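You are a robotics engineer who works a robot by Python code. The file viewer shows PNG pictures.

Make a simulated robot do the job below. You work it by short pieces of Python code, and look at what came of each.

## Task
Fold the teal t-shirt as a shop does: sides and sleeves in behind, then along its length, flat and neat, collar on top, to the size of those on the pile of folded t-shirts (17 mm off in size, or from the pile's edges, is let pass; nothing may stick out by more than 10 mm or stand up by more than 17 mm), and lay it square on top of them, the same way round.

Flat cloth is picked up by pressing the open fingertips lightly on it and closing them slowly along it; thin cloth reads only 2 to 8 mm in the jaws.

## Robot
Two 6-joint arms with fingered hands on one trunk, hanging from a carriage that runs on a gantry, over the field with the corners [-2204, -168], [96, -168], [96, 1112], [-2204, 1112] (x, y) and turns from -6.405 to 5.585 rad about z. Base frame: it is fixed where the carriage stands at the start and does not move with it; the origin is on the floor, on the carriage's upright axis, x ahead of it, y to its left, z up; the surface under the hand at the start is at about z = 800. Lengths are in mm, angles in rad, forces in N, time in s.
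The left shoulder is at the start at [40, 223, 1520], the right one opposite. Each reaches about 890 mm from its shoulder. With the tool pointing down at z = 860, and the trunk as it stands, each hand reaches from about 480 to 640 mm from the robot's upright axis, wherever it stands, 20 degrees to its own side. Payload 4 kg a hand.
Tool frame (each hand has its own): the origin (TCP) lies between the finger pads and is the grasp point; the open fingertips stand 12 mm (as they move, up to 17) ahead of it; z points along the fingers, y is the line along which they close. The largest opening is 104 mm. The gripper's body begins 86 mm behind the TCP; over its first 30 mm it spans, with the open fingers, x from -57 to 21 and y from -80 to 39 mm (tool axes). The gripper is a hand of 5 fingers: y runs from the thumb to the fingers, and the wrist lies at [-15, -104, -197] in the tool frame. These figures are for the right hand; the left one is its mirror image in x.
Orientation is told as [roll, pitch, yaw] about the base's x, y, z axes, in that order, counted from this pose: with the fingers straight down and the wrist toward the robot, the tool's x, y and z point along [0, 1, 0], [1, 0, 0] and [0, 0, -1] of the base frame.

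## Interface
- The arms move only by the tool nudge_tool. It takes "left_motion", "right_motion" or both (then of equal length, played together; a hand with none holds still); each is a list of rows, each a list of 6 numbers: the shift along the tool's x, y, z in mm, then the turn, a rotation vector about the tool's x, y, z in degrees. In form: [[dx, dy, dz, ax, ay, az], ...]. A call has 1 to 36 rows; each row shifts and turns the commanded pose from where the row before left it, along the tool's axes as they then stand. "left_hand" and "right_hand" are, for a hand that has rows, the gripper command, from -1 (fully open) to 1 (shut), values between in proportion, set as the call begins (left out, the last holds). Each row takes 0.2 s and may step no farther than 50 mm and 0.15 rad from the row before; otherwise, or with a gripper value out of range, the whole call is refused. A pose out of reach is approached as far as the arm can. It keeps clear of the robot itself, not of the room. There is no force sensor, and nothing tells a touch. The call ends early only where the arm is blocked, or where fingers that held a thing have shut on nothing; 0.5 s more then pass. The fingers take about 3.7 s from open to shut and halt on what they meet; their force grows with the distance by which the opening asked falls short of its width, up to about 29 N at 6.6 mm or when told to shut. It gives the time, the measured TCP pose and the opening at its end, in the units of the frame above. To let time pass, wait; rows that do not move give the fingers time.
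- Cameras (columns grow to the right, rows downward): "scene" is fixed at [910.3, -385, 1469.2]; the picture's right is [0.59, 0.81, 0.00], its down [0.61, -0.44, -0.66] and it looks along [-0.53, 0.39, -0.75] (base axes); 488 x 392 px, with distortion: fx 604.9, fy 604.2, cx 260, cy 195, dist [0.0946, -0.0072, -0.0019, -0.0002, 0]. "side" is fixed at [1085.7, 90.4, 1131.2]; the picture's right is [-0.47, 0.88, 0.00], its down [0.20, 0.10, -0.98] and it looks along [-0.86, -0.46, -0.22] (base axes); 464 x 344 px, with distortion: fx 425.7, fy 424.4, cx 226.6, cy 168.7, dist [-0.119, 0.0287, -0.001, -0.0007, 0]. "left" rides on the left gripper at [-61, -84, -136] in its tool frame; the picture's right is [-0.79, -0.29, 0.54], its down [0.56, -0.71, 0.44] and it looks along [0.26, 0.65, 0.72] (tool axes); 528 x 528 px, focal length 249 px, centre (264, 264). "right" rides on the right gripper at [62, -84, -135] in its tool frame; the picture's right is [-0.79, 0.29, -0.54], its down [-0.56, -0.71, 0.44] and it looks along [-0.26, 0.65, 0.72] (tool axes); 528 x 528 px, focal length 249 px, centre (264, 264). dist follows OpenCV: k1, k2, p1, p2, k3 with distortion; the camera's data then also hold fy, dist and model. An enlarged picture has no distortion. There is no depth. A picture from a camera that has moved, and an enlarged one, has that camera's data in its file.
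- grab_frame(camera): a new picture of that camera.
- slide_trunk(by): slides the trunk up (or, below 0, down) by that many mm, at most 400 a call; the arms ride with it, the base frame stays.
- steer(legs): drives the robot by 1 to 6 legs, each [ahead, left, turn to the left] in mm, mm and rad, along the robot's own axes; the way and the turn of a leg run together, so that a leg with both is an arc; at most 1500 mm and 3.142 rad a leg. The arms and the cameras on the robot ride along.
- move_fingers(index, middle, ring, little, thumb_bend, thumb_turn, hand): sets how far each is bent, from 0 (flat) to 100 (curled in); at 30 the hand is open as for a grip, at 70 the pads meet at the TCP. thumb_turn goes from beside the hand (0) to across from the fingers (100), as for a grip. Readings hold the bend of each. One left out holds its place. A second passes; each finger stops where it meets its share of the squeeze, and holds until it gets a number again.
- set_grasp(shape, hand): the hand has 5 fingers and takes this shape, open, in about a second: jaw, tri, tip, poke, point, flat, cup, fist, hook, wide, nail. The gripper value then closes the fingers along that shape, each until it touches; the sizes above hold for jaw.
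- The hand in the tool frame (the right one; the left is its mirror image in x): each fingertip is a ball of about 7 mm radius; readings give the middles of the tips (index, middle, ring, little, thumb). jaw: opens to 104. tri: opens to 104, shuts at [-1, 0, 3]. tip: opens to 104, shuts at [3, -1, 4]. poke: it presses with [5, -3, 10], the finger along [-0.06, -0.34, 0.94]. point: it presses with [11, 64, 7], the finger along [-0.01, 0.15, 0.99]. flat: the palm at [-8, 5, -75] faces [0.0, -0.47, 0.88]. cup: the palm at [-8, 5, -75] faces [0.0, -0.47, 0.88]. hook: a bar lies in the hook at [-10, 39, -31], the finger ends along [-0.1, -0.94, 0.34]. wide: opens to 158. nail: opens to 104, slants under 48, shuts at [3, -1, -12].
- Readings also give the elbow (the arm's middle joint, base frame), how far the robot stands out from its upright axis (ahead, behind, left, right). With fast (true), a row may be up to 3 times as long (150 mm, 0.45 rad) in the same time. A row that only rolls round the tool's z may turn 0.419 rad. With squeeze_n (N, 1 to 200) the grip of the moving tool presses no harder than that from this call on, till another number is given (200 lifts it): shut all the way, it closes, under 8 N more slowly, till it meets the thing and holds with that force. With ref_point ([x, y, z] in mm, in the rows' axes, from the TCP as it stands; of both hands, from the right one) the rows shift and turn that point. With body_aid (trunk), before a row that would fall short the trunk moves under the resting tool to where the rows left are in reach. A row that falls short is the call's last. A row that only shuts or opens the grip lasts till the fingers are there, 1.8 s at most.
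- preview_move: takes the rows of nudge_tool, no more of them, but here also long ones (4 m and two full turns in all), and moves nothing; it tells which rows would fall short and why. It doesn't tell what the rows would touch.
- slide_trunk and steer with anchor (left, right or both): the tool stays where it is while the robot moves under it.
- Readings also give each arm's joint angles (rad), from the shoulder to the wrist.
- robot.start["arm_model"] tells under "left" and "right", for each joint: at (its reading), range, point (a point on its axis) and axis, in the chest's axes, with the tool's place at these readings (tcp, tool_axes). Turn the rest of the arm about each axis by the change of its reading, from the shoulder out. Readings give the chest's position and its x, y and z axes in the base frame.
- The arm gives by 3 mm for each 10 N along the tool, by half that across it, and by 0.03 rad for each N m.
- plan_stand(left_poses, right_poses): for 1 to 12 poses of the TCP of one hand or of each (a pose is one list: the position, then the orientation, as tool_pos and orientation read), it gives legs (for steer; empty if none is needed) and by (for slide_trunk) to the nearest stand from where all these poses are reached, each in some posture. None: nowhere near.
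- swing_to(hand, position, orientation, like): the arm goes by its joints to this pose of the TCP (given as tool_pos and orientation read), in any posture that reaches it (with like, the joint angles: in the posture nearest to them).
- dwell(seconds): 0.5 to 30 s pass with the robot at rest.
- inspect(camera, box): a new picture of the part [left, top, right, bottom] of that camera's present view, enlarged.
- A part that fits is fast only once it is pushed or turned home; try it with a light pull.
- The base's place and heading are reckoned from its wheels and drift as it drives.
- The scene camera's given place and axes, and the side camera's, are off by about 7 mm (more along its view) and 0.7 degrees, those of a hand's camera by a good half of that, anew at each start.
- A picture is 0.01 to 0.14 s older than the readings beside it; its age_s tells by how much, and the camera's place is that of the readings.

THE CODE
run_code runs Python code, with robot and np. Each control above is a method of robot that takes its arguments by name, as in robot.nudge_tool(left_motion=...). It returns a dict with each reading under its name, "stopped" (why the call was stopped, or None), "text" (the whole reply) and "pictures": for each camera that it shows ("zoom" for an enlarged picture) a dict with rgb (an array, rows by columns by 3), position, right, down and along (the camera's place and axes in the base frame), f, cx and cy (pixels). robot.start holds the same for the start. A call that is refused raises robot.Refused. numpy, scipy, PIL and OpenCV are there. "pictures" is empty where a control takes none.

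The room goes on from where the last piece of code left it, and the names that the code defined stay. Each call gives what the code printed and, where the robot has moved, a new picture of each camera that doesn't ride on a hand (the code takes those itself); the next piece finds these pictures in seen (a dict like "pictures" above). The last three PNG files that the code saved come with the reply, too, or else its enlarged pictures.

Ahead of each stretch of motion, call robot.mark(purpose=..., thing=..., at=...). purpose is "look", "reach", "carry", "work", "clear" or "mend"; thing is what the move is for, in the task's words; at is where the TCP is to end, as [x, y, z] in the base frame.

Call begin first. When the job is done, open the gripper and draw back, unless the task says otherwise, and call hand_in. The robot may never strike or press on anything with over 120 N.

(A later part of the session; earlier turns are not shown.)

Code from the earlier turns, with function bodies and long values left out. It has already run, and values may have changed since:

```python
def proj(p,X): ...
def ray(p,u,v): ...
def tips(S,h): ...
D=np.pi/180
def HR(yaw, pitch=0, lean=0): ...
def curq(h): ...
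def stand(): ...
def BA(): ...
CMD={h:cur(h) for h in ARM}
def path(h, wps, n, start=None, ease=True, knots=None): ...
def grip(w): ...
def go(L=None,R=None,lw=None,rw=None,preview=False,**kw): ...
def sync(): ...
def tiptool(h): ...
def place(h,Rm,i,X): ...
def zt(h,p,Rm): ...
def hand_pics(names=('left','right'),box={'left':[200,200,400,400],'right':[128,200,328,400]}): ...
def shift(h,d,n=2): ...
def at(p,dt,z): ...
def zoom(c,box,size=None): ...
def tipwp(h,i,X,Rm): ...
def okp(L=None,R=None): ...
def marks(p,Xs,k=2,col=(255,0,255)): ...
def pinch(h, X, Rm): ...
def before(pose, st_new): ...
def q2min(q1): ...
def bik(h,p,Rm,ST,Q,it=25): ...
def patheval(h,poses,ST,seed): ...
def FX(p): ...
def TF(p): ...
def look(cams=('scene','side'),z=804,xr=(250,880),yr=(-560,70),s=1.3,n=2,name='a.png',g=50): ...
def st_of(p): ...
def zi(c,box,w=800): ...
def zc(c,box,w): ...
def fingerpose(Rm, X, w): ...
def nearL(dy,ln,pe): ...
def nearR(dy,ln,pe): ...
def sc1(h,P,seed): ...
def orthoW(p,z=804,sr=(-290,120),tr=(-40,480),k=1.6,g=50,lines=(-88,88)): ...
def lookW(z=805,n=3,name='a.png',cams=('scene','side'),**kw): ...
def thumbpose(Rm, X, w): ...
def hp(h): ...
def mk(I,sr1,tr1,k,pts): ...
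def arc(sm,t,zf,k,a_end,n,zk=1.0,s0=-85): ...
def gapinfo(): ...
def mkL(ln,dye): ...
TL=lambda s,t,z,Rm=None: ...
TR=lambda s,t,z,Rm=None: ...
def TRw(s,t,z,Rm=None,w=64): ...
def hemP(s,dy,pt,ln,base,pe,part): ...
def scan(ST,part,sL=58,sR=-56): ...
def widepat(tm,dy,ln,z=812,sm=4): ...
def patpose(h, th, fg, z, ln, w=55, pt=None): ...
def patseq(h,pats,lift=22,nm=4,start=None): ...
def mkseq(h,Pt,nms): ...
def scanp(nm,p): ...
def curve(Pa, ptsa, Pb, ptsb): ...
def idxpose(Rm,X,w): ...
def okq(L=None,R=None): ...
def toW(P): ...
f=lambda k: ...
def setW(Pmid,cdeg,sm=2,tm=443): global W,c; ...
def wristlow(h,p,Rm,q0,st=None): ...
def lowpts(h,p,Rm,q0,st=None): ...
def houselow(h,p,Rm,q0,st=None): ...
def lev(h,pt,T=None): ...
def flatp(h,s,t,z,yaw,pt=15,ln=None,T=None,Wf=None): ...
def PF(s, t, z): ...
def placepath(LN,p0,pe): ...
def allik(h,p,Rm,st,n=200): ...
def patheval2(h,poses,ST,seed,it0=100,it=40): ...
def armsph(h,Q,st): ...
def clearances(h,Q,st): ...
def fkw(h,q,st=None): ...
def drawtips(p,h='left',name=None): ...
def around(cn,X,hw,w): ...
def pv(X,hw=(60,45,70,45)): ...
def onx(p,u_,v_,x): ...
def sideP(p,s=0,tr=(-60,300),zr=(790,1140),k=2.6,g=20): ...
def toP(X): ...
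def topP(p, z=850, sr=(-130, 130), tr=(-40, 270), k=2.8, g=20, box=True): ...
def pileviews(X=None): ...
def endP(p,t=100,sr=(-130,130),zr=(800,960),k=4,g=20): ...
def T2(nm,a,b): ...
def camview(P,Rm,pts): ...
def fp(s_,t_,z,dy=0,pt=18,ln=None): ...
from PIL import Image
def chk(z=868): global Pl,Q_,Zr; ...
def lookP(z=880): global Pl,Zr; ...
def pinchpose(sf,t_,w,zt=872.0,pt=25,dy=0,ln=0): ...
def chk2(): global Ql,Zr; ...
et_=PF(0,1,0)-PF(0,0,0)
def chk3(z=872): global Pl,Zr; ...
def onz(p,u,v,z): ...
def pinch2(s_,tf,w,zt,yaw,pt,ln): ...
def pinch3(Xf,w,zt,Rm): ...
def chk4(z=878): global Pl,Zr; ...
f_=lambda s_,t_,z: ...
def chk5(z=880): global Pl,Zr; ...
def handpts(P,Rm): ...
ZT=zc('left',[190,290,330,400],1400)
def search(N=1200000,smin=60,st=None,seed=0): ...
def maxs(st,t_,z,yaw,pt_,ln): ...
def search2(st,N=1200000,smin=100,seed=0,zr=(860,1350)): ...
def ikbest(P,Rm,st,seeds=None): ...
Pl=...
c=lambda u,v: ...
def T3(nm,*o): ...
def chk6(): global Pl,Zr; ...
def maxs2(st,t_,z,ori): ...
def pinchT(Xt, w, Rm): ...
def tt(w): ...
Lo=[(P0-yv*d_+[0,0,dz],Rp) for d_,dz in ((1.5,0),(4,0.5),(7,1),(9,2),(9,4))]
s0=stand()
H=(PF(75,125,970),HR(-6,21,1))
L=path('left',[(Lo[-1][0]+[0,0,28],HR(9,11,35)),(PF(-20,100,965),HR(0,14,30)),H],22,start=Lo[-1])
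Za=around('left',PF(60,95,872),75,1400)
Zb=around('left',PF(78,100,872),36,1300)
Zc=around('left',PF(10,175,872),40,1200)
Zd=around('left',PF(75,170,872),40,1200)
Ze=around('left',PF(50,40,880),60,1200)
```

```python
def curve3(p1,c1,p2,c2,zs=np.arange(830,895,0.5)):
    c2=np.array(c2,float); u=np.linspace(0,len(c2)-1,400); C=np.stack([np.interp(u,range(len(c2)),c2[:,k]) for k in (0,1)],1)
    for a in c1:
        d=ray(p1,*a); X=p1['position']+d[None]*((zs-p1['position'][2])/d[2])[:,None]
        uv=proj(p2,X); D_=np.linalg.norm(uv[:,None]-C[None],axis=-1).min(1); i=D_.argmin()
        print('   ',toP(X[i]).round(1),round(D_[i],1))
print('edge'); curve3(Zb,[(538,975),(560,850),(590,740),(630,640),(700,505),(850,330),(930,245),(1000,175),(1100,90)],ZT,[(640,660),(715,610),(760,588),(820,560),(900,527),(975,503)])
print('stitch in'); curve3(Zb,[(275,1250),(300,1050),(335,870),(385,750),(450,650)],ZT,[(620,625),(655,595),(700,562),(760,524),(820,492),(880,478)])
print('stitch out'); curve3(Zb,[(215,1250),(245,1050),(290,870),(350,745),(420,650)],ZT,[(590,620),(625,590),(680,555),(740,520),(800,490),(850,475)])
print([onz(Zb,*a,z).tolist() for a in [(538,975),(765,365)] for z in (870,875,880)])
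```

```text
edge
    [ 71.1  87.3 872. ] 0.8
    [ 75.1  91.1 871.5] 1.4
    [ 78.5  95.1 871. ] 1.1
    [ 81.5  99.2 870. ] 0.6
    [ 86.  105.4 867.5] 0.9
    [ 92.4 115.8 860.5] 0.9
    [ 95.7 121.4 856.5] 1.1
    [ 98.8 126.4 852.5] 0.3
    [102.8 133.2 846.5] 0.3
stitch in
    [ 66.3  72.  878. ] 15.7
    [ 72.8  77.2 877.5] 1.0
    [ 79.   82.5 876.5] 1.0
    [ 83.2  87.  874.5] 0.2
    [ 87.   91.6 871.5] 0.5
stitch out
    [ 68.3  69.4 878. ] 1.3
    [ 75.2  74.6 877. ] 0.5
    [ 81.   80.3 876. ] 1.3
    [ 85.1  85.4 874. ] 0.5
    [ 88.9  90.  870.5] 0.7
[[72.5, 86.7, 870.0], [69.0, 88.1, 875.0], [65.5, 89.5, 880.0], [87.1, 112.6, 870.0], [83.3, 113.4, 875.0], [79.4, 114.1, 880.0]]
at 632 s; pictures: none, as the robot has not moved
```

```python
Rl=HR(-53,4,40); w0=22
A=pinchT((74,67,886),w0,Rl); print(toP(A[0]).round(1),toP(A[0]+tt(w0)@Rl.T).round(1).tolist(),toP(handpts(*A)[-3:]).round(0).tolist())
Lp=path('left',[(A[0]+[0,0,26]+et_*6,HR(-44,8,33)),A],15,knots=[0,.72,1])
A2=pinchT((74,67,877.8),w0,Rl)
e=patheval2('left',Lp+[A2],[s0],curq('left')); print(e['score'],e['marg'],e['sv'],e['dq'],e['Q'][-1].round(2))
for oo in ((-53,4,40),(-58,4,40),(-58,8,32)):
    C=path('left',[(PF(72,75,900),HR(-55,4,40)),(PF(60,74,917),HR(*oo)),(PF(45,80,915),HR(*oo)),(PF(30,88,895),HR(*oo))],12,start=A2)
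    e2=patheval2('left',C,[s0],e['Q'][-1,0]); print(oo,e2['score'],e2['sv'],e2['Q'][-1].round(2))
```

```text
[ 80.4  85.1 889.9] [[85.7, 103.0, 883.4], [97.3, 97.3, 895.0], [106.6, 91.4, 909.5], [74.0, 67.0, 886.0]] [[-78.0, 61.0, 949.0], [-72.0, 29.0, 1043.0], [2.0, 70.0, 976.0]]
[0.703] [0.688] [21.086] [0.106] [[ 0.27  1.18  0.72  0.69 -0.57 -0.38]]
(-53, 4, 40) [-1.] [3.155] [[-0.75  1.64  1.22  0.7  -0.33  0.68]]
(-58, 4, 40) [-1.] [7.114] [[-0.34  1.35  1.38  0.99 -0.6  -0.02]]
(-58, 8, 32) [-1.] [0.319] [[-1.02  1.87  0.69  2.86 -0.26 -1.48]]
at 632 s; pictures: none, as the robot has not moved
```

```python
STs=[]
for cz in (1170,1200,1230,1260,1290):
    for hd in (-73.8,):
        st=s0.copy(); st[3]=cz; st[2]=hd*D; STs.append(st)
for o0,o1,o2 in (((-53,4,40),(-53,4,44),(-53,2,48)),((-53,4,42),(-45,4,45),(-38,4,47)),((-53,4,44),(-60,2,48),(-66,0,50)),((-53,4,42),(-55,4,42),(-58,4,40)),((-50,5,45),(-40,5,45),(-30,6,45))):
    A2=pinchT((74,67,877.8),w0,HR(*o0))
    C=[A2]+path('left',[(PF(72,75,900),HR(*o0)),(PF(60,74,917),HR(*o1)),(PF(45,80,915),HR(*o1)),(PF(30,88,895),HR(*o2))],12,start=A2)
    e2=patheval2('left',C,STs,[0.27,1.18,0.72,0.69,-0.57,-0.38]); print(o0,o1,o2,e2['score'].round(2),e2['sv'].round(0),e2['Q'][0,:,2].round(2), toP(handpts(*C[-1])[-3]).round(0))
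```

```text
(-53, 4, 40) (-53, 4, 44) (-53, 2, 48) [-1. -1. -1. -1. -1.] [5. 1. 0. 0. 6.] [0.73 0.6  0.3  0.03 0.45] [-135.   70.  938.]
(-53, 4, 42) (-45, 4, 45) (-38, 4, 47) [-1.    0.76  0.29 -1.   -1.  ] [ 4. 23.  9.  7.  0.] [0.75 0.63 0.4  0.03 0.12] [-134.  111.  937.]
(-53, 4, 44) (-60, 2, 48) (-66, 0, 50) [-1.   -1.    0.47 -1.   -1.  ] [ 0.  0. 14.  1.  0.] [0.77 0.65 0.45 0.24 0.03] [-127.   35.  936.]
(-53, 4, 42) (-55, 4, 42) (-58, 4, 40) [-1.   -1.    0.29 -1.   -1.  ] [4. 0. 9. 6. 7.] [0.75 0.63 0.4  0.03 0.12] [-126.   50.  954.]
(-50, 5, 45) (-40, 5, 45) (-30, 6, 45) [ 0.53  0.88  0.47 -1.   -1.  ] [16. 27. 14.  2.  0.] [0.75 0.63 0.41 0.21 0.13] [-130.  131.  939.]
at 632 s; pictures: none, as the robot has not moved
```

```python
grid=[(hd,cz) for hd in (-73.8,-70,-66,-62,-58) for cz in (1170,1200,1230)]
STs=[]
for hd,cz in grid:
    st=s0.copy(); st[3]=cz; st[2]=hd*D; STs.append(st)
def show(nm,C,seed):
    e2=patheval2('left',C,STs,seed); print(nm); print(np.where(e2['ok']&(e2['dq']<0.7),e2['sv'],-1).round(0).reshape(5,3).T)
o0,o1,o2=(-53,4,42),(-55,4,42),(-58,4,42)
A2=pinchT((74,67,877.8),w0,HR(*o0))
show('first',[A2]+path('left',[(PF(72,75,900),HR(*o0)),(PF(60,74,917),HR(*o1)),(PF(45,80,915),HR(*o1)),(PF(30,88,895),HR(*o2))],12,start=A2),[0.27,1.18,0.72,0.69,-0.57,-0.38])
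A3=(PF(72,130,880),HR(-55,4,44))
show('second',[A3]+path('left',[(PF(60,128,910),HR(-55,4,44)),(PF(35,135,912),HR(-58,4,44)),(PF(15,142,890),HR(-62,4,44))],12,start=A3),[0.5,1.1,0.6,0.5,-0.57,-0.5])
A4=(PF(60,175,878),HR(-60,2,48))
show('third',[A4]+path('left',[(PF(45,178,905),HR(-60,2,46)),(PF(15,182,885),HR(-62,4,44))],12,start=A4),[0.7,1.0,0.5,0.4,-0.57,-0.7])
A5=(PF(-75,85,905),HR(10,14,28))
show('back',[A5]+path('left',[(PF(-48,103,952),HR(-5,10,35)),(PF(3,146,957),HR(-35,6,41)),(PF(42,179,914),HR(-59,1,47)),(PF(52,190,884),HR(-63,0,49))],20,start=A5),[0.11,1.12,1.36,0.12,-1.72,1.07])
```

```text
first
[[-1. 13. 24. -1. -1.]
 [-1. 20. -1. -1. -1.]
 [ 9. -1. -1. -1. -1.]]
second
[[15. 22. -1. -1. -1.]
 [16. -1. -1. -1. -1.]
 [-1. -1. -1. -1. -1.]]
third
[[23.  0. -1. -1. -1.]
 [-1. -1. -1. -1. -1.]
 [-1. -1. -1. -1. -1.]]
back
[[26. 10. -1. -1. -1.]
 [ 3. -1. -1. -1. -1.]
 [-1. -1. -1. -1. -1.]]
at 632 s; pictures: none, as the robot has not moved
```

```python
Rl=HR(-50,5,45); w0=22
A=pinchT((74.5,68,887),w0,Rl); print(toP(A[0]).round(1),toP(A[0]+tt(w0)@Rl.T).round(1).tolist(),toP(handpts(*A)[-3:]).round(0).tolist())
Lp=path('left',[(A[0]+[0,0,28]+et_*8,HR(-40,8,37)),A],15,knots=[0,.72,1])
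e=patheval2('left',Lp,[s0],curq('left')); print(e['score'],e['marg'],e['sv'],e['dq'],e['Q'][-1].round(2))
if okp(Lp):
    robot.mark(purpose='mend',thing='far side seam of the teal t-shirt, pinched',at=list(map(float,A[0]-[0,0,9])))
    r=go(Lp,lw=w0); print(toP(tips(r,'left')).round(1).tolist())
    chk2()
```

```text
[ 81.6  85.8 891.1] [[88.5, 103.2, 884.6], [98.7, 97.1, 897.3], [106.4, 91.0, 912.8], [74.5, 68.0, 887.0]] [[-83.0, 72.0, 937.0], [-87.0, 42.0, 1031.0], [-4.0, 78.0, 971.0]]
[0.777] [0.666] [23.305] [0.085] [[ 0.21  1.16  0.77  0.43 -0.56 -0.13]]
t 635.4 stopped None base [96.5, -160.9, -1.291] chest [96.2, -164.1, 1170.6] hd -73.81
  left [1117.4, -215.8, 890.2] [ 45.1  -5.1 -50. ] w 23.4 q [ 0.2   1.17  0.78  0.43 -0.55 -0.11]
  right [90.4, -278.8, 861.1] [ 10.8 -35.9 -10.7] w 96.0 q [-1.06  0.24  2.46 -1.68  1.04  1.68]
   left meas-cmd [-0.6  0.6 -0.9] [-0.  -0.1 -0. ] tips [[1126.8, -232.2, 884.4], [1136.2, -222.8, 895.9], [1142.9, -216.8, 911.6], [1106.7, -199.8, 886.3]]
[[86.8, 103.0, 884.4], [98.0, 95.9, 895.9], [105.9, 91.4, 911.6], [110.1, 87.4, 933.5], [74.1, 67.1, 886.3]]
at 635 s; pictures: scene, side, n1.png, n2.png
```

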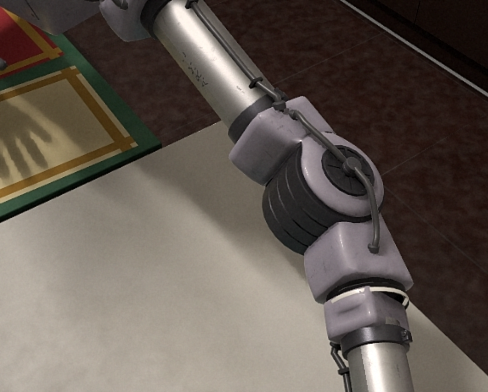

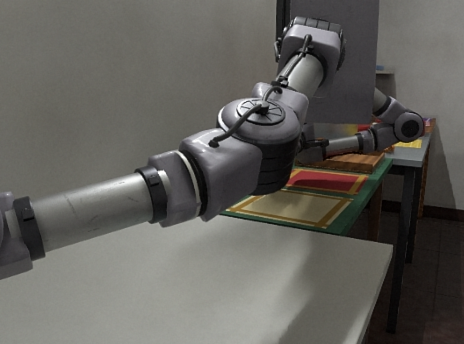

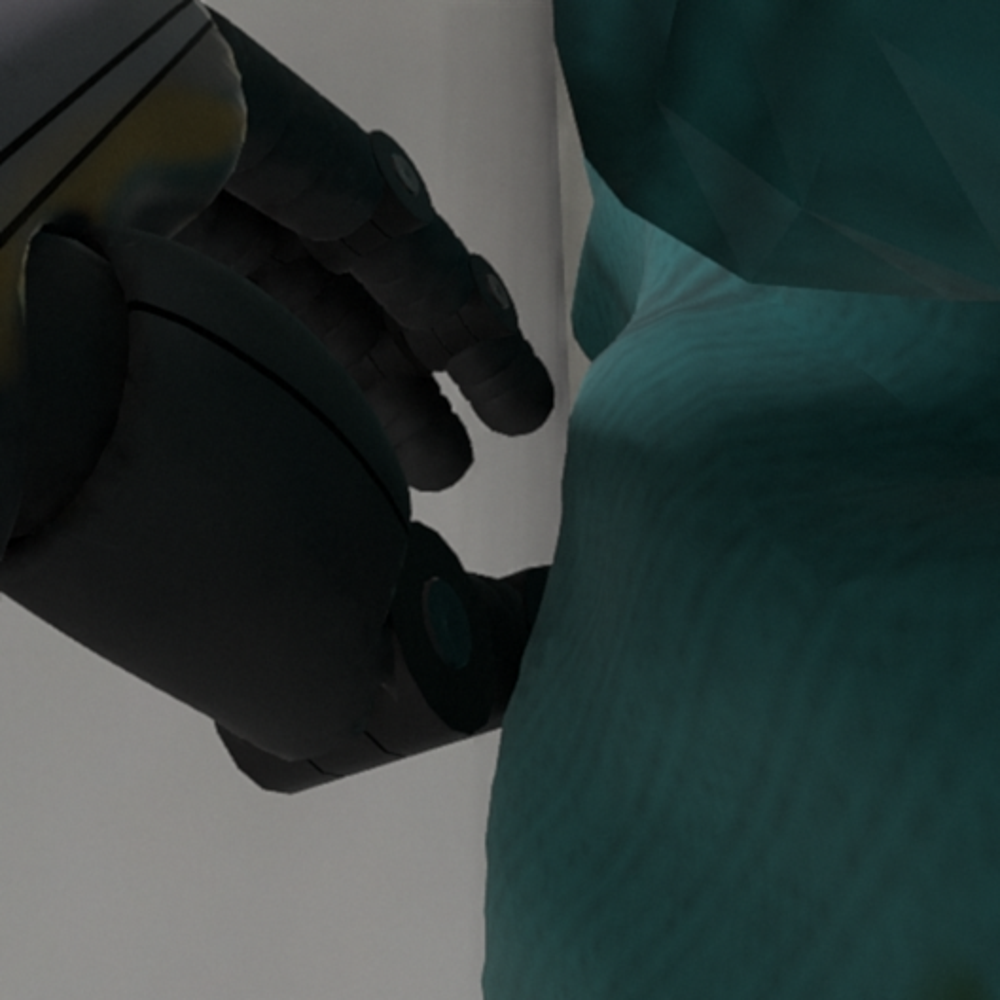

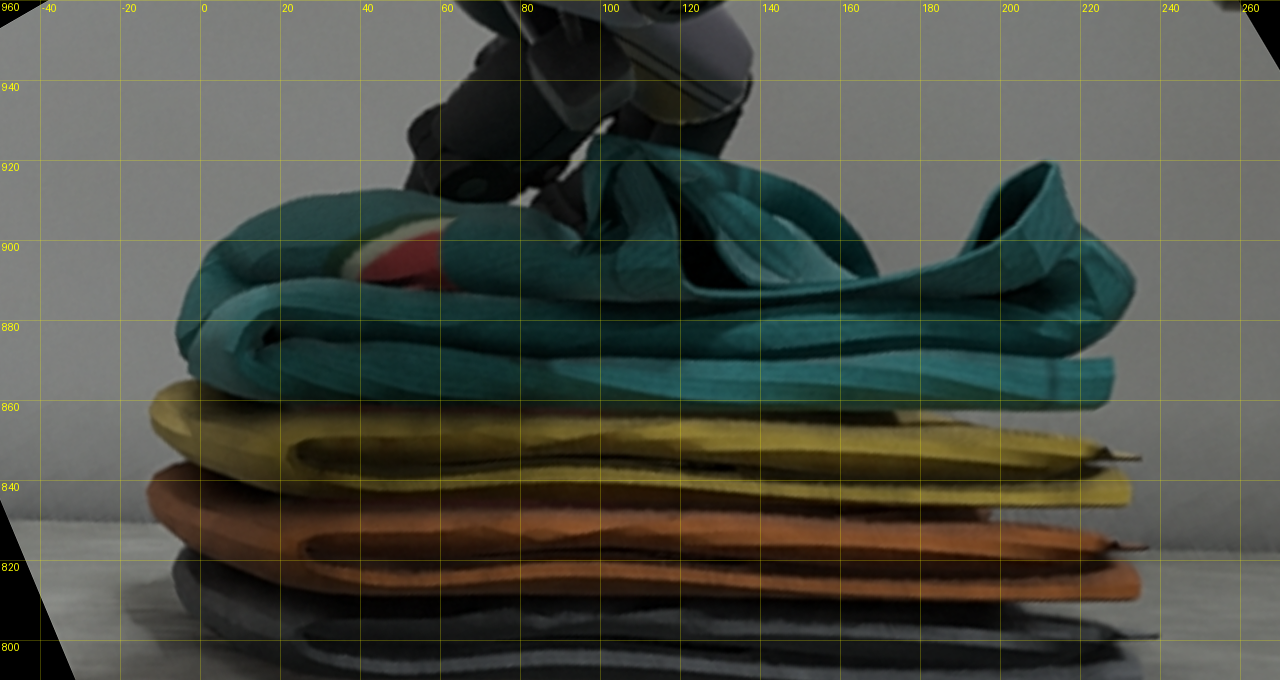

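```python
Rl=HR(-50,3.5,45)
A2=pinchT((73.5,57,877.8),30,Rl)
Ld=path('left',[(A2[0]+[0,0,6],Rl),A2],5)+[A2]
Lc=[pinchT(X,w,HR(-50,p,45)) for X,w,p in (((74,58.5,877.8),25.5,4.5),((74.5,60.5,877.7),20,5.5),((75,62,877.7),14.5,6.5),((75.5,63.5,877.8),9.5,7.5),((76,64.5,878),5,8))]; Lc+=[Lc[-1]]*4
print(toP(A2[0]+tt(30)@Rl.T).round(1).tolist(),toP(Lc[-1][0]+tt(5)@Lc[-1][1].T).round(1).tolist())
if okp(Ld+Lc):
    r=go(Ld,lw=30); print(toP(tips(r,'left')).round(1).tolist())
    if abs(tips(r,'left')[0][2]-874.3)<2.0:
        r=go(Lc,lw=0); gapinfo(); print(toP(tips(r,'left')).round(1).tolist())
    chk2()
```

```text
[[91.0, 99.3, 874.7], [101.6, 93.4, 887.7], [109.6, 87.5, 903.4], [73.5, 57.0, 877.8]] [[82.7, 84.5, 875.8], [92.1, 78.2, 887.9], [98.9, 71.7, 902.6], [76.0, 64.5, 878.0]]
t 636.7 stopped None base [96.5, -160.9, -1.291] chest [96.3, -164.1, 1170.6] hd -73.81
  left [1116.6, -208.3, 880.6] [ 44.7  -3.6 -50. ] w 30.7 q [ 0.22  1.16  0.75  0.46 -0.55 -0.17]
  right [90.6, -278.7, 861.1] [ 10.8 -35.9 -10.7] w 96.0 q [-1.06  0.24  2.46 -1.68  1.04  1.68]
   left meas-cmd [-0.7  0.7 -1. ] [-0.3  0.2 -0. ] tips [[1129.5, -226.4, 874.8], [1138.1, -218.4, 885.5], [1145.5, -211.7, 901.5], [1103.0, -189.6, 877.2]]
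[[90.7, 98.0, 874.8], [100.8, 92.0, 885.5], [109.5, 87.0, 901.5], [114.4, 84.0, 924.4], [72.7, 56.4, 877.2]]
t 639.0 stopped None base [96.5, -160.9, -1.291] chest [96.4, -164.0, 1170.6] hd -73.81
  left [1113.2, -205.7, 881.4] [ 45.1  -7.7 -49.9] w 0.0 q [-0.    1.21  0.84  0.39 -0.46  0.14]
  right [90.7, -278.7, 861.1] [ 10.8 -35.9 -10.7] w 96.0 q [-1.06  0.24  2.46 -1.68  1.04  1.68]
   left meas-cmd [ 0.1  0.3 -0.5] [0.3 0.1 0.1] tips [[1114.6, -209.7, 875.2], [1121.9, -199.0, 885.0], [1126.3, -191.2, 899.2], [1112.5, -200.7, 879.3]]
left thumb-index 10.1 thumb-middle 11.1 0.0
right thumb-index 50.6 thumb-middle 74.8 96.0
[[79.7, 78.5, 875.2], [89.1, 69.6, 885.0], [95.1, 63.0, 899.2], [96.0, 60.4, 920.3], [79.6, 69.3, 879.3]]
at 640 s; pictures: scene, side, n1.png, n2.png
```

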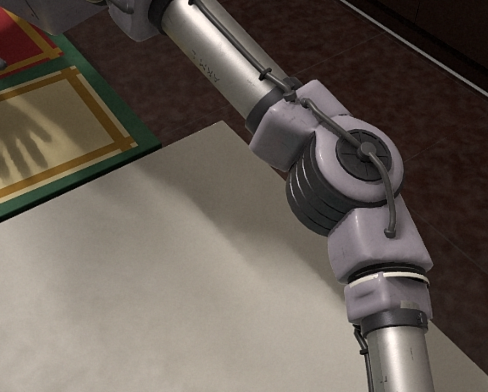

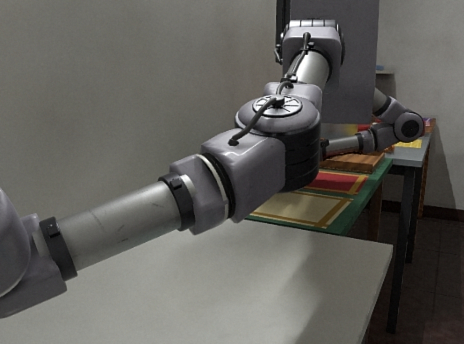

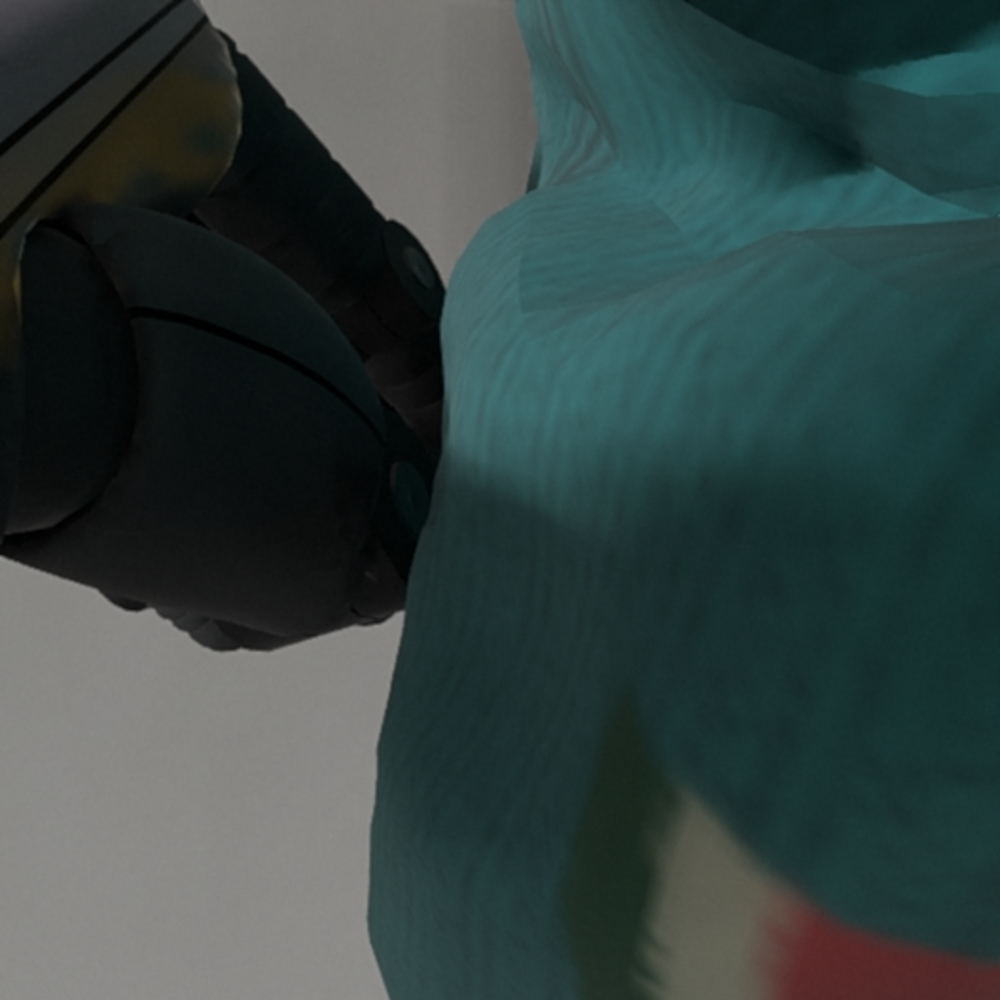

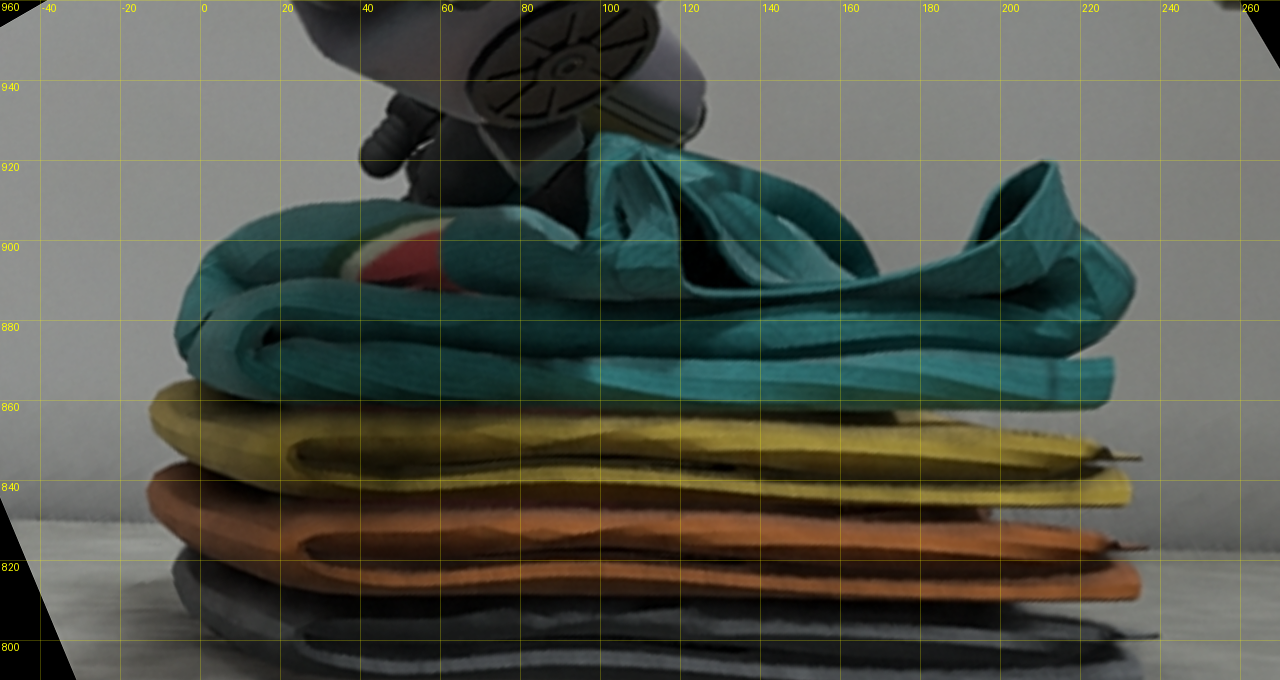

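```python
P0,Rp=CMD['left']; print(toP(P0).round(1))
L=path('left',[(PF(77,76,896),HR(-47,8,43)),(PF(68,77,915),HR(-40,9,38))],9)
e=patheval2('left',L,[s0],curq('left')); print(e['score'],e['sv'],e['Q'][-1].round(2))
if okp(L):
    robot.mark(purpose='mend',thing='far side panel of the teal t-shirt, folded in',at=list(map(float,PF(35,88,895))))
    r=go(L); gapinfo(); chk2()
```

```text
[ 79.1  74.6 881.9]
[0.607] [18.198] [[-0.07  1.31  0.95  0.49 -0.65  0.34]]
t 644.0 stopped None base [96.5, -160.9, -1.291] chest [96.5, -163.9, 1170.6] hd -73.81
  left [1103.1, -209.6, 914.5] [ 37.9  -9.  -39.8] w 0.0 q [-0.07  1.31  0.95  0.5  -0.65  0.34]
  right [90.9, -278.5, 861.0] [ 10.8 -35.9 -10.7] w 96.0 q [-1.06  0.24  2.46 -1.68  1.04  1.68]
   left meas-cmd [ 0.3  1.1 -0.5] [-0.1  0.1  0.2] tips [[1106.3, -215.5, 908.2], [1112.1, -203.6, 918.0], [1117.4, -193.9, 930.3], [1101.4, -205.7, 913.2]]
left thumb-index 12.1 thumb-middle 11.9 0.0
right thumb-index 50.6 thumb-middle 74.8 96.0
at 644 s; pictures: scene, side, n1.png, n2.png
```

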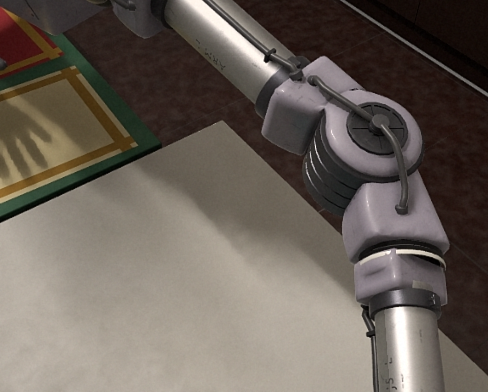

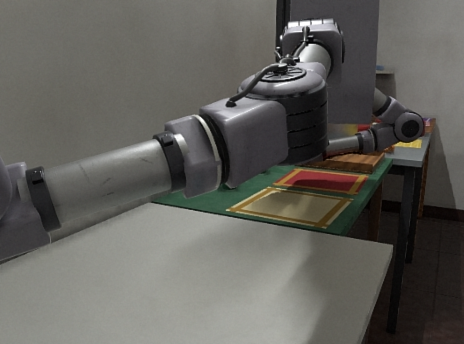

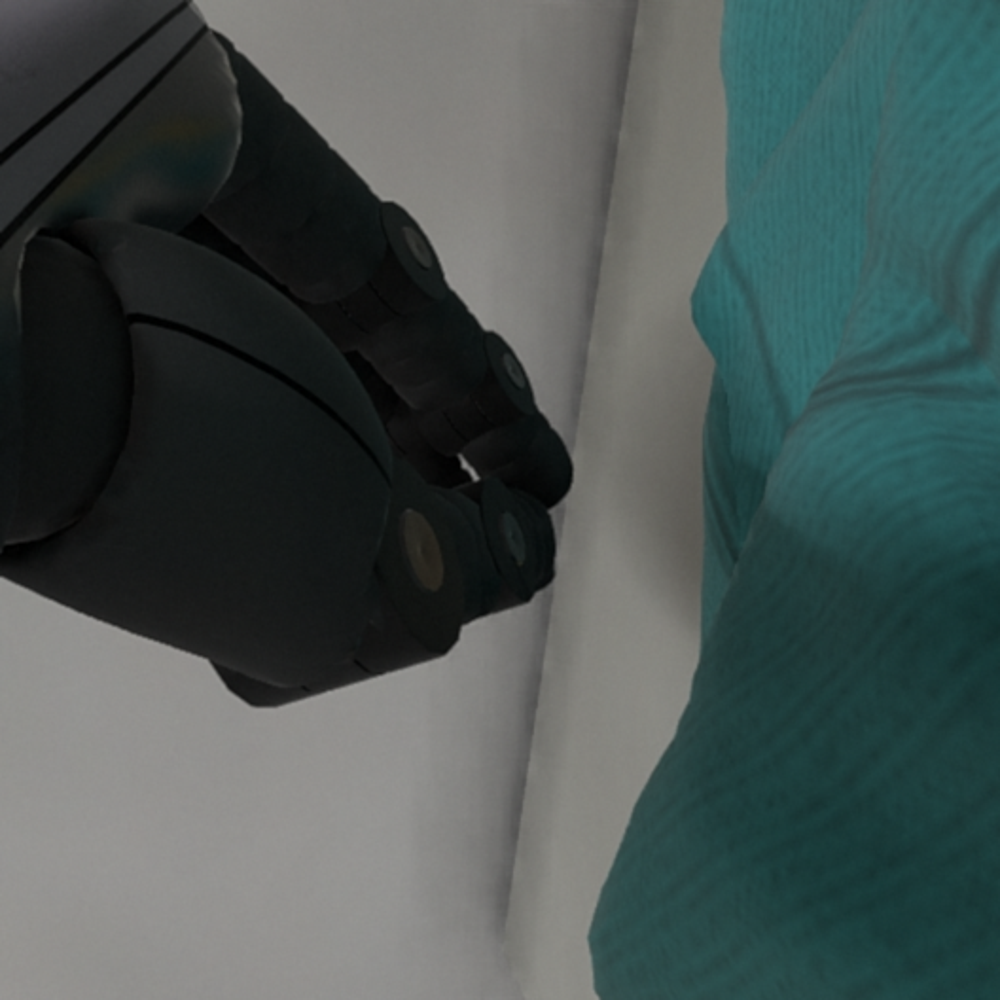

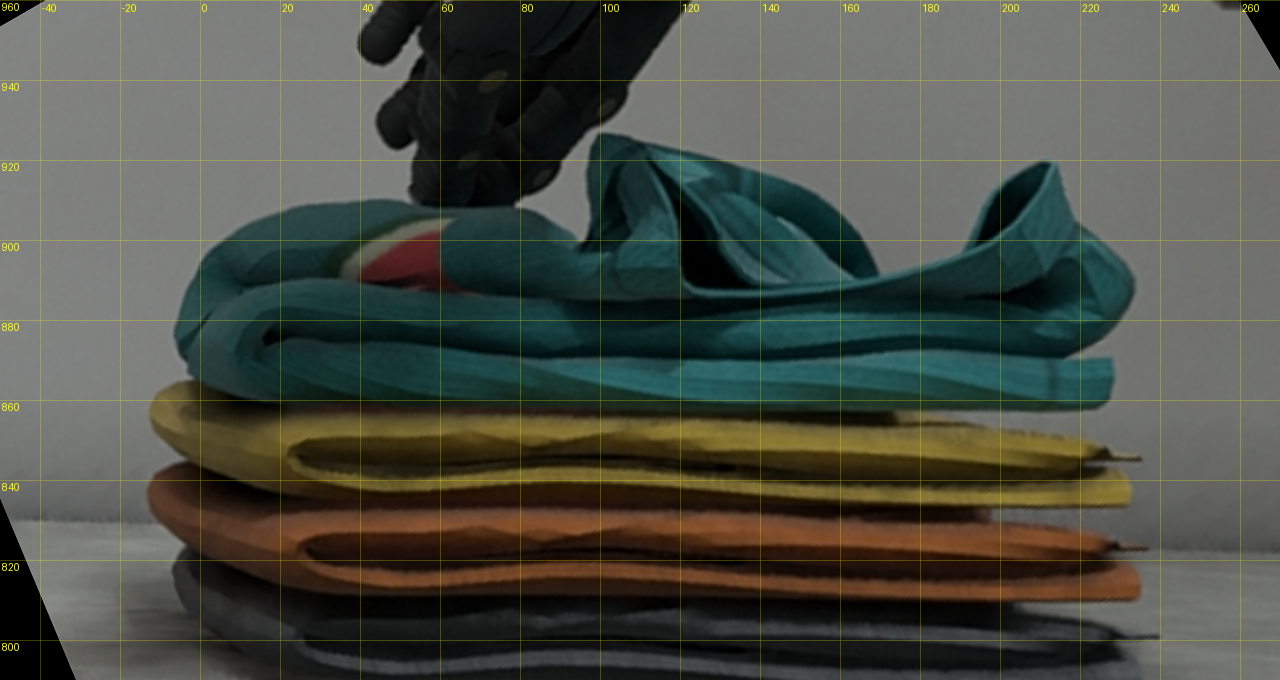

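```python
s0=stand()
SEEDS=np.array([[0.7,1.0,0.7,0.3,-0.6,0.5],[0.3,1.0,1.1,0.2,-0.8,0.8],[0.0,1.0,1.4,0.1,-0.9,1.2],[0.5,0.8,0.6,-0.2,-0.5,1.0],[0.3,1.2,0.7,0.6,-0.8,0.5],[0.6,1.1,0.5,0.3,-1.0,1.2]])
def maxs3(st,t_,z,ori):
    Rm=HR(*ori); best=None; q=None
    for s_ in range(46,140,4):
        qq,sc,sv=ikbest(PF(s_,t_,z),Rm,st,SEEDS if q is None else [q])
        if sc>0 and qq[2]>0.3: best=(s_,qq.round(2).tolist(),round(float(sv))); q=qq
        elif best is not None: break
    return best
for cz in (1170,1090):
    st=s0.copy(); st[3]=cz
    for t_ in (70,110):
        print(cz,t_)
        for ori in ((0,0,0),(0,8,0),(0,16,0),(20,8,0),(20,8,-15),(35,8,-20),(-20,5,25),(-30,3,40),(-50,2,47)):
            print('   ',ori,maxs3(st,t_,877,ori))
Zf=around('left',PF(75,95,872),70,1300); Image.fromarray(Zf['rgb']).save('n1.png'); print(toP(Zf['position']))
```

```text
1170 70
    (0, 0, 0) None
    (0, 8, 0) (66, [0.59, 1.14, 0.51, 0.5, -0.82, 0.52], 12)
    (0, 16, 0) (86, [0.51, 1.13, 0.5, 0.42, -0.64, 0.64], 14)
    (20, 8, 0) (54, [0.72, 1.05, 0.45, 0.1, -0.97, 0.94], 13)
    (20, 8, -15) (66, [-1.11, 1.78, 0.87, 1.34, -0.32, 1.85], 16)
    (35, 8, -20) (66, [-1.13, 1.81, 0.91, 1.22, -0.47, 2.23], 24)
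    (-20, 5, 25) (66, [0.76, 1.05, 0.39, 0.18, -0.79, 0.1], 10)
    (-30, 3, 40) (74, [0.66, 1.02, 0.45, 0.03, -0.72, 0.02], 17)
    (-50, 2, 47) (102, [0.64, 1.07, 0.39, 0.38, -0.46, -0.54], 9)
1170 110
    (0, 0, 0) None
    (0, 8, 0) (54, [0.83, 1.05, 0.37, 0.28, -0.8, 0.49], 7)
    (0, 16, 0) (74, [0.74, 1.04, 0.38, 0.21, -0.63, 0.61], 10)
    (20, 8, 0) None
    (20, 8, -15) (66, [0.81, 1.04, 0.34, 0.22, -0.75, 0.95], 6)
    (35, 8, -20) (66, [0.78, 1.01, 0.37, 0.02, -0.82, 1.36], 11)
    (-20, 5, 25) (50, [0.9, 0.98, 0.31, 0.01, -0.78, 0.14], 7)
    (-30, 3, 40) (58, [0.82, 0.95, 0.35, -0.14, -0.71, 0.04], 13)
    (-50, 2, 47) (86, [0.73, 1.01, 0.38, 0.21, -0.49, -0.46], 11)
1090 70
    (0, 0, 0) (50, [1.11, 1.14, 0.34, 0.25, -1.07, 0.28], 3)
    (0, 8, 0) (78, [-1.08, 1.92, 0.6, 2.17, -0.48, 0.64], 3)
    (0, 16, 0) (98, [0.77, 1.18, 0.47, 0.36, -0.77, 0.46], 10)
    (20, 8, 0) (62, [0.93, 1.09, 0.45, 0.02, -1.09, 0.81], 13)
    (20, 8, -15) (90, [-1.01, 1.86, 0.68, 1.85, -0.45, 1.28], 7)
    (35, 8, -20) (94, [0.99, 1.11, 0.3, 0.02, -0.87, 1.15], 4)
    (-20, 5, 25) (74, [0.94, 1.1, 0.44, 0.13, -0.93, -0.01], 11)
    (-30, 3, 40) (90, [0.99, 1.05, 0.33, -0.07, -0.77, -0.19], 8)
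    (-50, 2, 47) (114, [0.75, 1.15, 0.48, 0.4, -0.63, -0.64], 12)
1090 110
    (0, 0, 0) None
    (0, 8, 0) (62, [1.05, 1.08, 0.37, 0.18, -0.93, 0.39], 7)
    (0, 16, 0) (86, [-1.11, 1.91, 0.72, 1.63, -0.33, 1.2], 9)
    (20, 8, 0) (50, [-1.11, 2.02, 0.72, 1.79, -0.7, 1.37], 14)
    (20, 8, -15) (74, [-1.03, 1.92, 0.74, 1.76, -0.47, 1.43], 10)
    (35, 8, -20) (78, [-1.1, 1.95, 0.75, 1.63, -0.56, 1.85], 14)
    (-20, 5, 25) (58, [1.05, 1.02, 0.38, -0.02, -0.93, 0.03], 11)
    (-30, 3, 40) (70, [0.99, 0.99, 0.38, -0.14, -0.83, -0.12], 14)
    (-50, 2, 47) (94, [-1.11, 1.87, 0.77, 1.06, -0.2, 0.65], 17)
[-95.029  82.781 975.44 ]
at 644 s; pictures: n1.png
```

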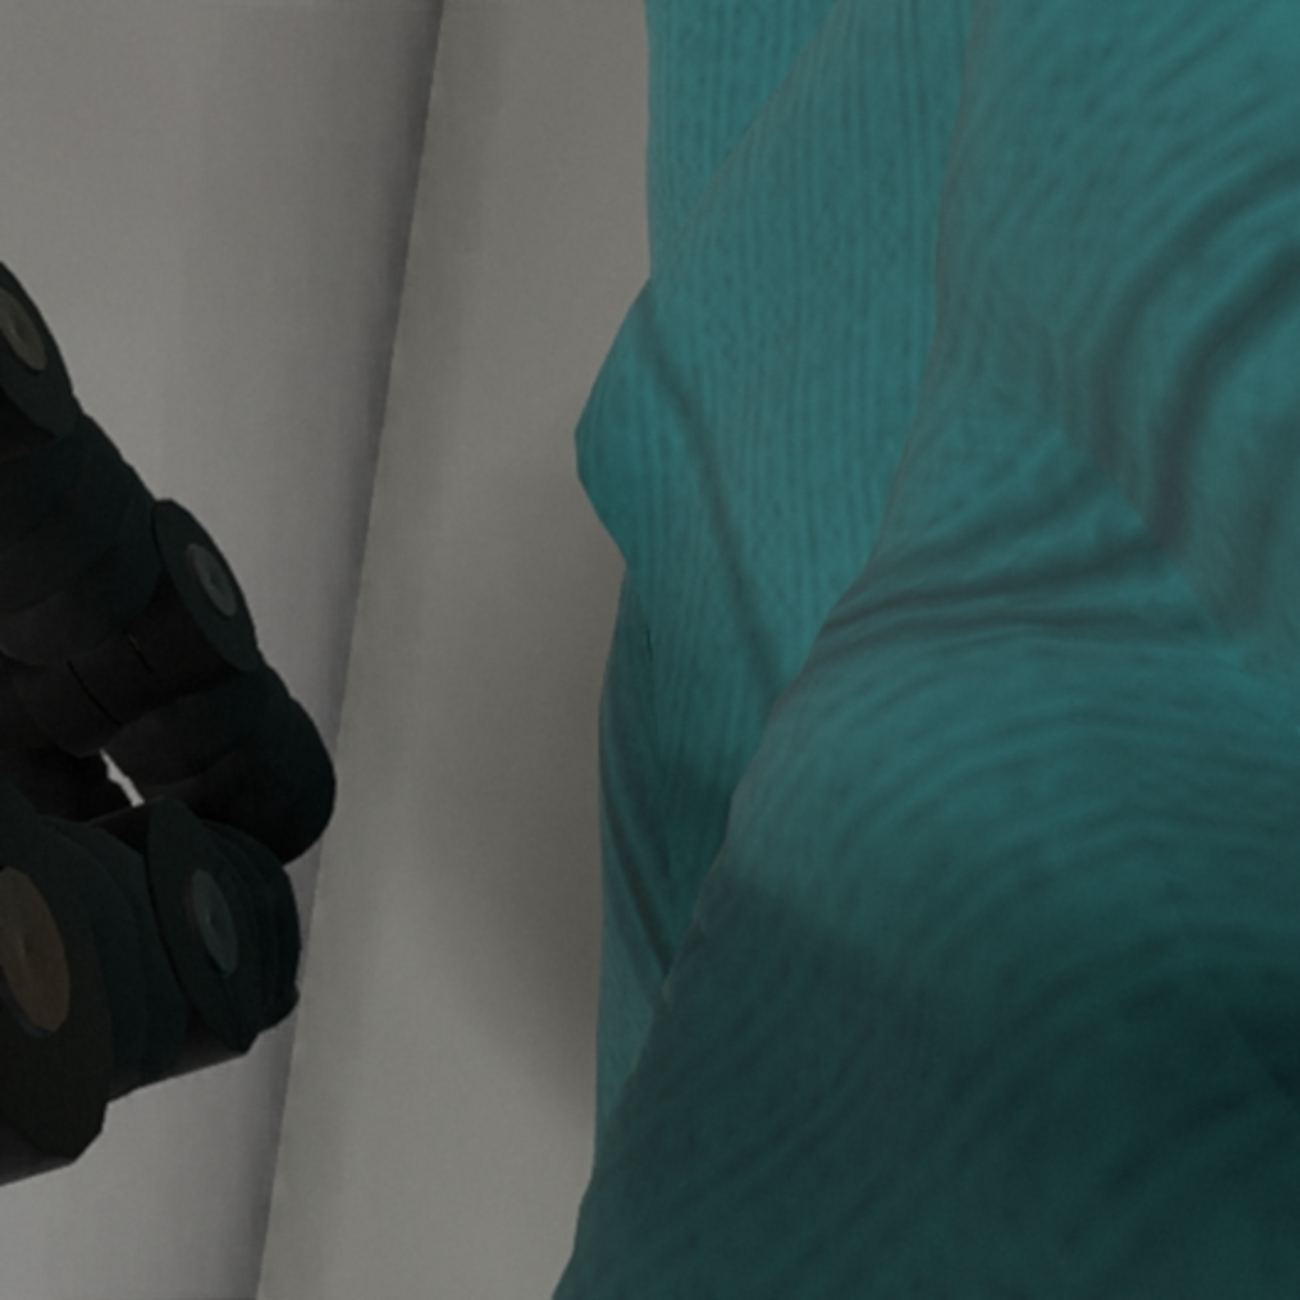

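```python
Rl=HR(-52,6,45); w0=26
A2=pinchT((68.5,50,873.6),w0,Rl)
print(toP(A2[0]+tt(w0)@Rl.T).round(1).tolist(),toP(handpts(*A2)[-3:]).round(0).tolist())
Ld=path('left',[(A2[0]+[0,0,14],HR(-50,6,44)),A2],11,knots=[0,.6,1])+[A2]
Lc=[pinchT(X,w,HR(-52,p,45)) for X,w,p in (((69.3,52,873.6),21.5,7),((70.3,54.5,873.6),16,8),((71.3,57,873.6),10.5,9),((72.3,59.5,873.8),5,10))]; Lc+=[Lc[-1]]*4
print(toP(Lc[-1][0]+tt(5)@Lc[-1][1].T).round(1).tolist())
for cz in (1170,1200,1230):
    st=s0.copy(); st[3]=cz; e=patheval2('left',Ld+Lc,[st],curq('left')); print(cz,e['score'],e['sv'],e['Q'][[11,-1],0].round(2))
print(okp(Ld+Lc))
```

```text
[[82.9, 89.3, 872.2], [93.3, 83.4, 885.0], [101.2, 77.2, 900.5], [68.5, 50.0, 873.6]] [[-88.0, 50.0, 922.0], [-92.0, 18.0, 1016.0], [-10.0, 57.0, 957.0]]
[[78.3, 79.8, 872.4], [87.8, 73.4, 884.4], [94.6, 66.7, 899.0], [72.3, 59.5, 873.8]]
1170 [0.606] [18.189] [[-0.1   1.25  0.88  0.46 -0.44  0.14]
 [-0.22  1.27  0.88  0.3  -0.35  0.43]]
1200 [0.811] [24.332] [[ 0.05  1.15  0.77  0.41 -0.41  0.01]
 [-0.04  1.16  0.78  0.27 -0.32  0.26]]
1230 [0.744] [22.333] [[ 0.19  1.07  0.63  0.37 -0.35 -0.11]
 [ 0.11  1.07  0.65  0.23 -0.26  0.13]]
True
at 644 s; pictures: scene, side
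```

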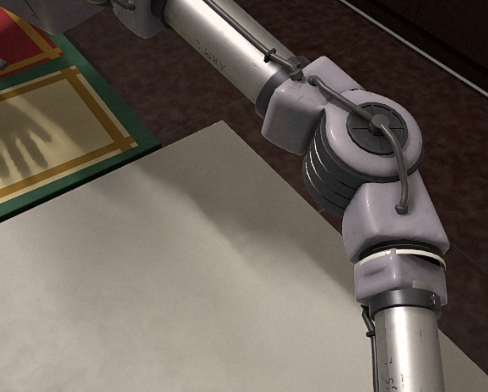

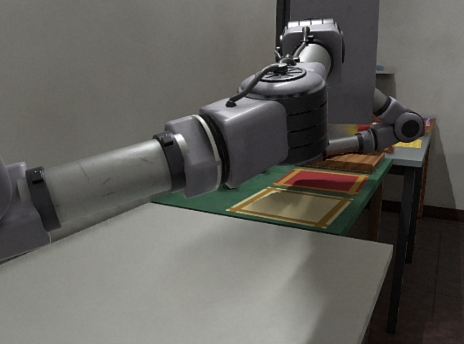

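```python
robot.mark(purpose='mend',thing='far side seam of the teal t-shirt, pinched again',at=list(map(float,Lc[-1][0])))
r=go(Ld,lw=w0); print(toP(tips(r,'left')).round(1).tolist(), r['left_bend'], tiptool('left').round(1).tolist())
```

```text
t 646.9 stopped None base [96.5, -160.9, -1.291] chest [96.5, -164.1, 1170.6] hd -73.81
  left [1109.0, -201.6, 878.4] [ 44.8  -5.9 -51.9] w 25.3 q [-0.1   1.25  0.87  0.48 -0.44  0.13]
  right [90.8, -278.7, 861.0] [ 10.8 -35.9 -10.7] w 96.0 q [-1.06  0.24  2.46 -1.68  1.04  1.68]
   left meas-cmd [0.1 0.4 0.2] [-0.   0.2  0.1] tips [[1119.3, -219.2, 873.4], [1129.3, -211.2, 885.0], [1136.0, -202.5, 899.5], [1098.5, -182.9, 874.5]]
[[82.3, 88.8, 873.4], [93.7, 83.0, 885.0], [102.2, 76.0, 899.5], [106.3, 73.4, 921.8], [69.7, 48.9, 874.5]] [60.0, 59.0, 60.0, 60.0, 59.0, 100.0] [[-6.9, 19.6, 3.1], [10.3, 20.6, 3.9], [28.2, 19.4, 1.0], [47.3, 21.2, -11.4], [1.1, -21.5, 3.5]]
at 647 s; pictures: scene, side
```

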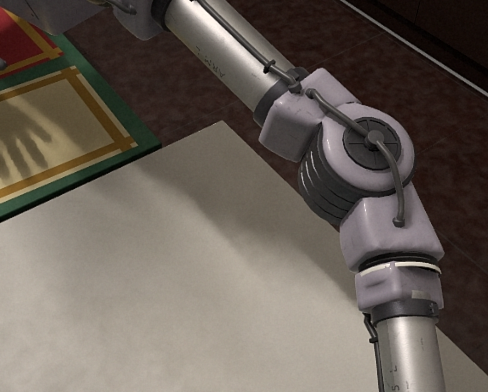

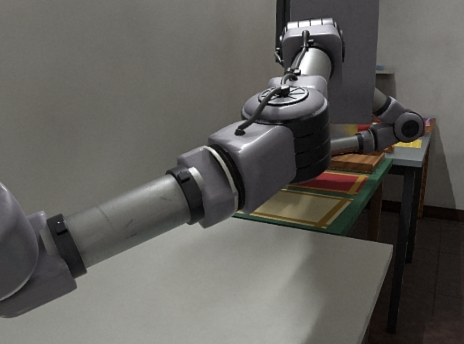

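```python
Lc=[pinchT(X,w,HR(-52,p,45)) for X,w,p in (((68.5,50.2,872.4),25.5,6),((69.3,52,872.3),21.5,6.7),((70.3,54.5,872.3),16,7.5),((71.3,57,872.4),10.5,8.3),((72.3,59.5,872.7),5,9))]; Lc+=[Lc[-1]]*4
L=path('left',[(PF(73,71,892),HR(-48,8,44)),(PF(66,76,912),HR(-40,8,40))],9,start=Lc[-1])
if okp(Lc+L):
    r=go(Lc,lw=0); gapinfo(); print(toP(tips(r,'left')).round(1).tolist(), r['left_bend'])
```

```text
t 649.2 stopped None base [96.5, -160.9, -1.291] chest [96.9, -164.2, 1170.6] hd -73.81
  left [1108.9, -202.1, 878.2] [ 45.1  -8.9 -51.9] w 0.0 q [-0.18  1.26  0.88  0.35 -0.37  0.34]
  right [91.4, -278.9, 861.1] [ 10.8 -36.  -10.7] w 96.0 q [-1.06  0.24  2.46 -1.68  1.04  1.68]
   left meas-cmd [ 0.8 -0.   1.4] [0.1 0.  0.1] tips [[1111.9, -208.2, 872.1], [1117.8, -197.4, 881.4], [1121.2, -188.2, 895.2], [1111.1, -201.6, 877.9]]
left thumb-index 8.8 thumb-middle 8.6 0.0
right thumb-index 50.6 thumb-middle 74.8 96.0
[[77.4, 76.4, 872.1], [85.5, 67.2, 881.4], [90.8, 58.9, 895.2], [93.4, 55.9, 916.6], [78.0, 69.8, 877.9]] [70.0, 71.0, 72.0, 72.0, 70.0, 100.0]
at 649 s; pictures: scene, side
```

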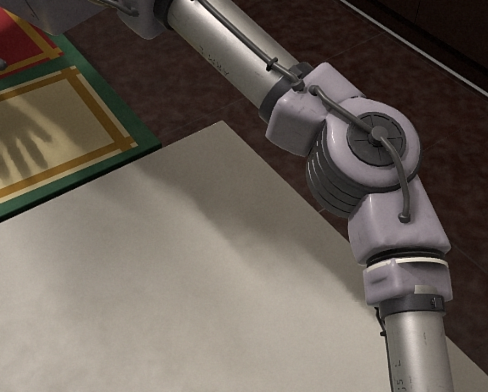

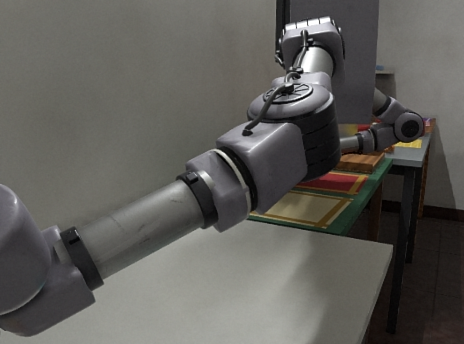

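```python
L=path('left',[(PF(74,72,892),HR(-48,8,44)),(PF(68,76,910),HR(-41,8,40))],8)
if okp(L):
    robot.mark(purpose='mend',thing='far side panel of the teal t-shirt, folded in',at=list(map(float,PF(35,88,895))))
    r=go(L); gapinfo(); chk2()
```

```text
t 651.5 stopped None base [96.5, -160.9, -1.291] chest [96.4, -164.0, 1170.6] hd -73.81
  left [1102.1, -208.9, 909.7] [ 39.9  -8.  -40.9] w 0.0 q [-0.06  1.3   0.95  0.46 -0.65  0.32]
  right [90.8, -278.6, 861.1] [ 10.8 -35.9 -10.7] w 96.0 q [-1.06  0.24  2.46 -1.68  1.04  1.68]
   left meas-cmd [-0.5  0.9 -0.3] [-0.1  0.1  0.1] tips [[1106.2, -214.8, 903.3], [1110.1, -203.8, 913.6], [1117.6, -194.5, 925.8], [1100.0, -205.4, 908.9]]
left thumb-index 12.5 thumb-middle 11.2 0.0
right thumb-index 50.6 thumb-middle 74.8 96.0
at 651 s; pictures: scene, side, n1.png, n2.png
```

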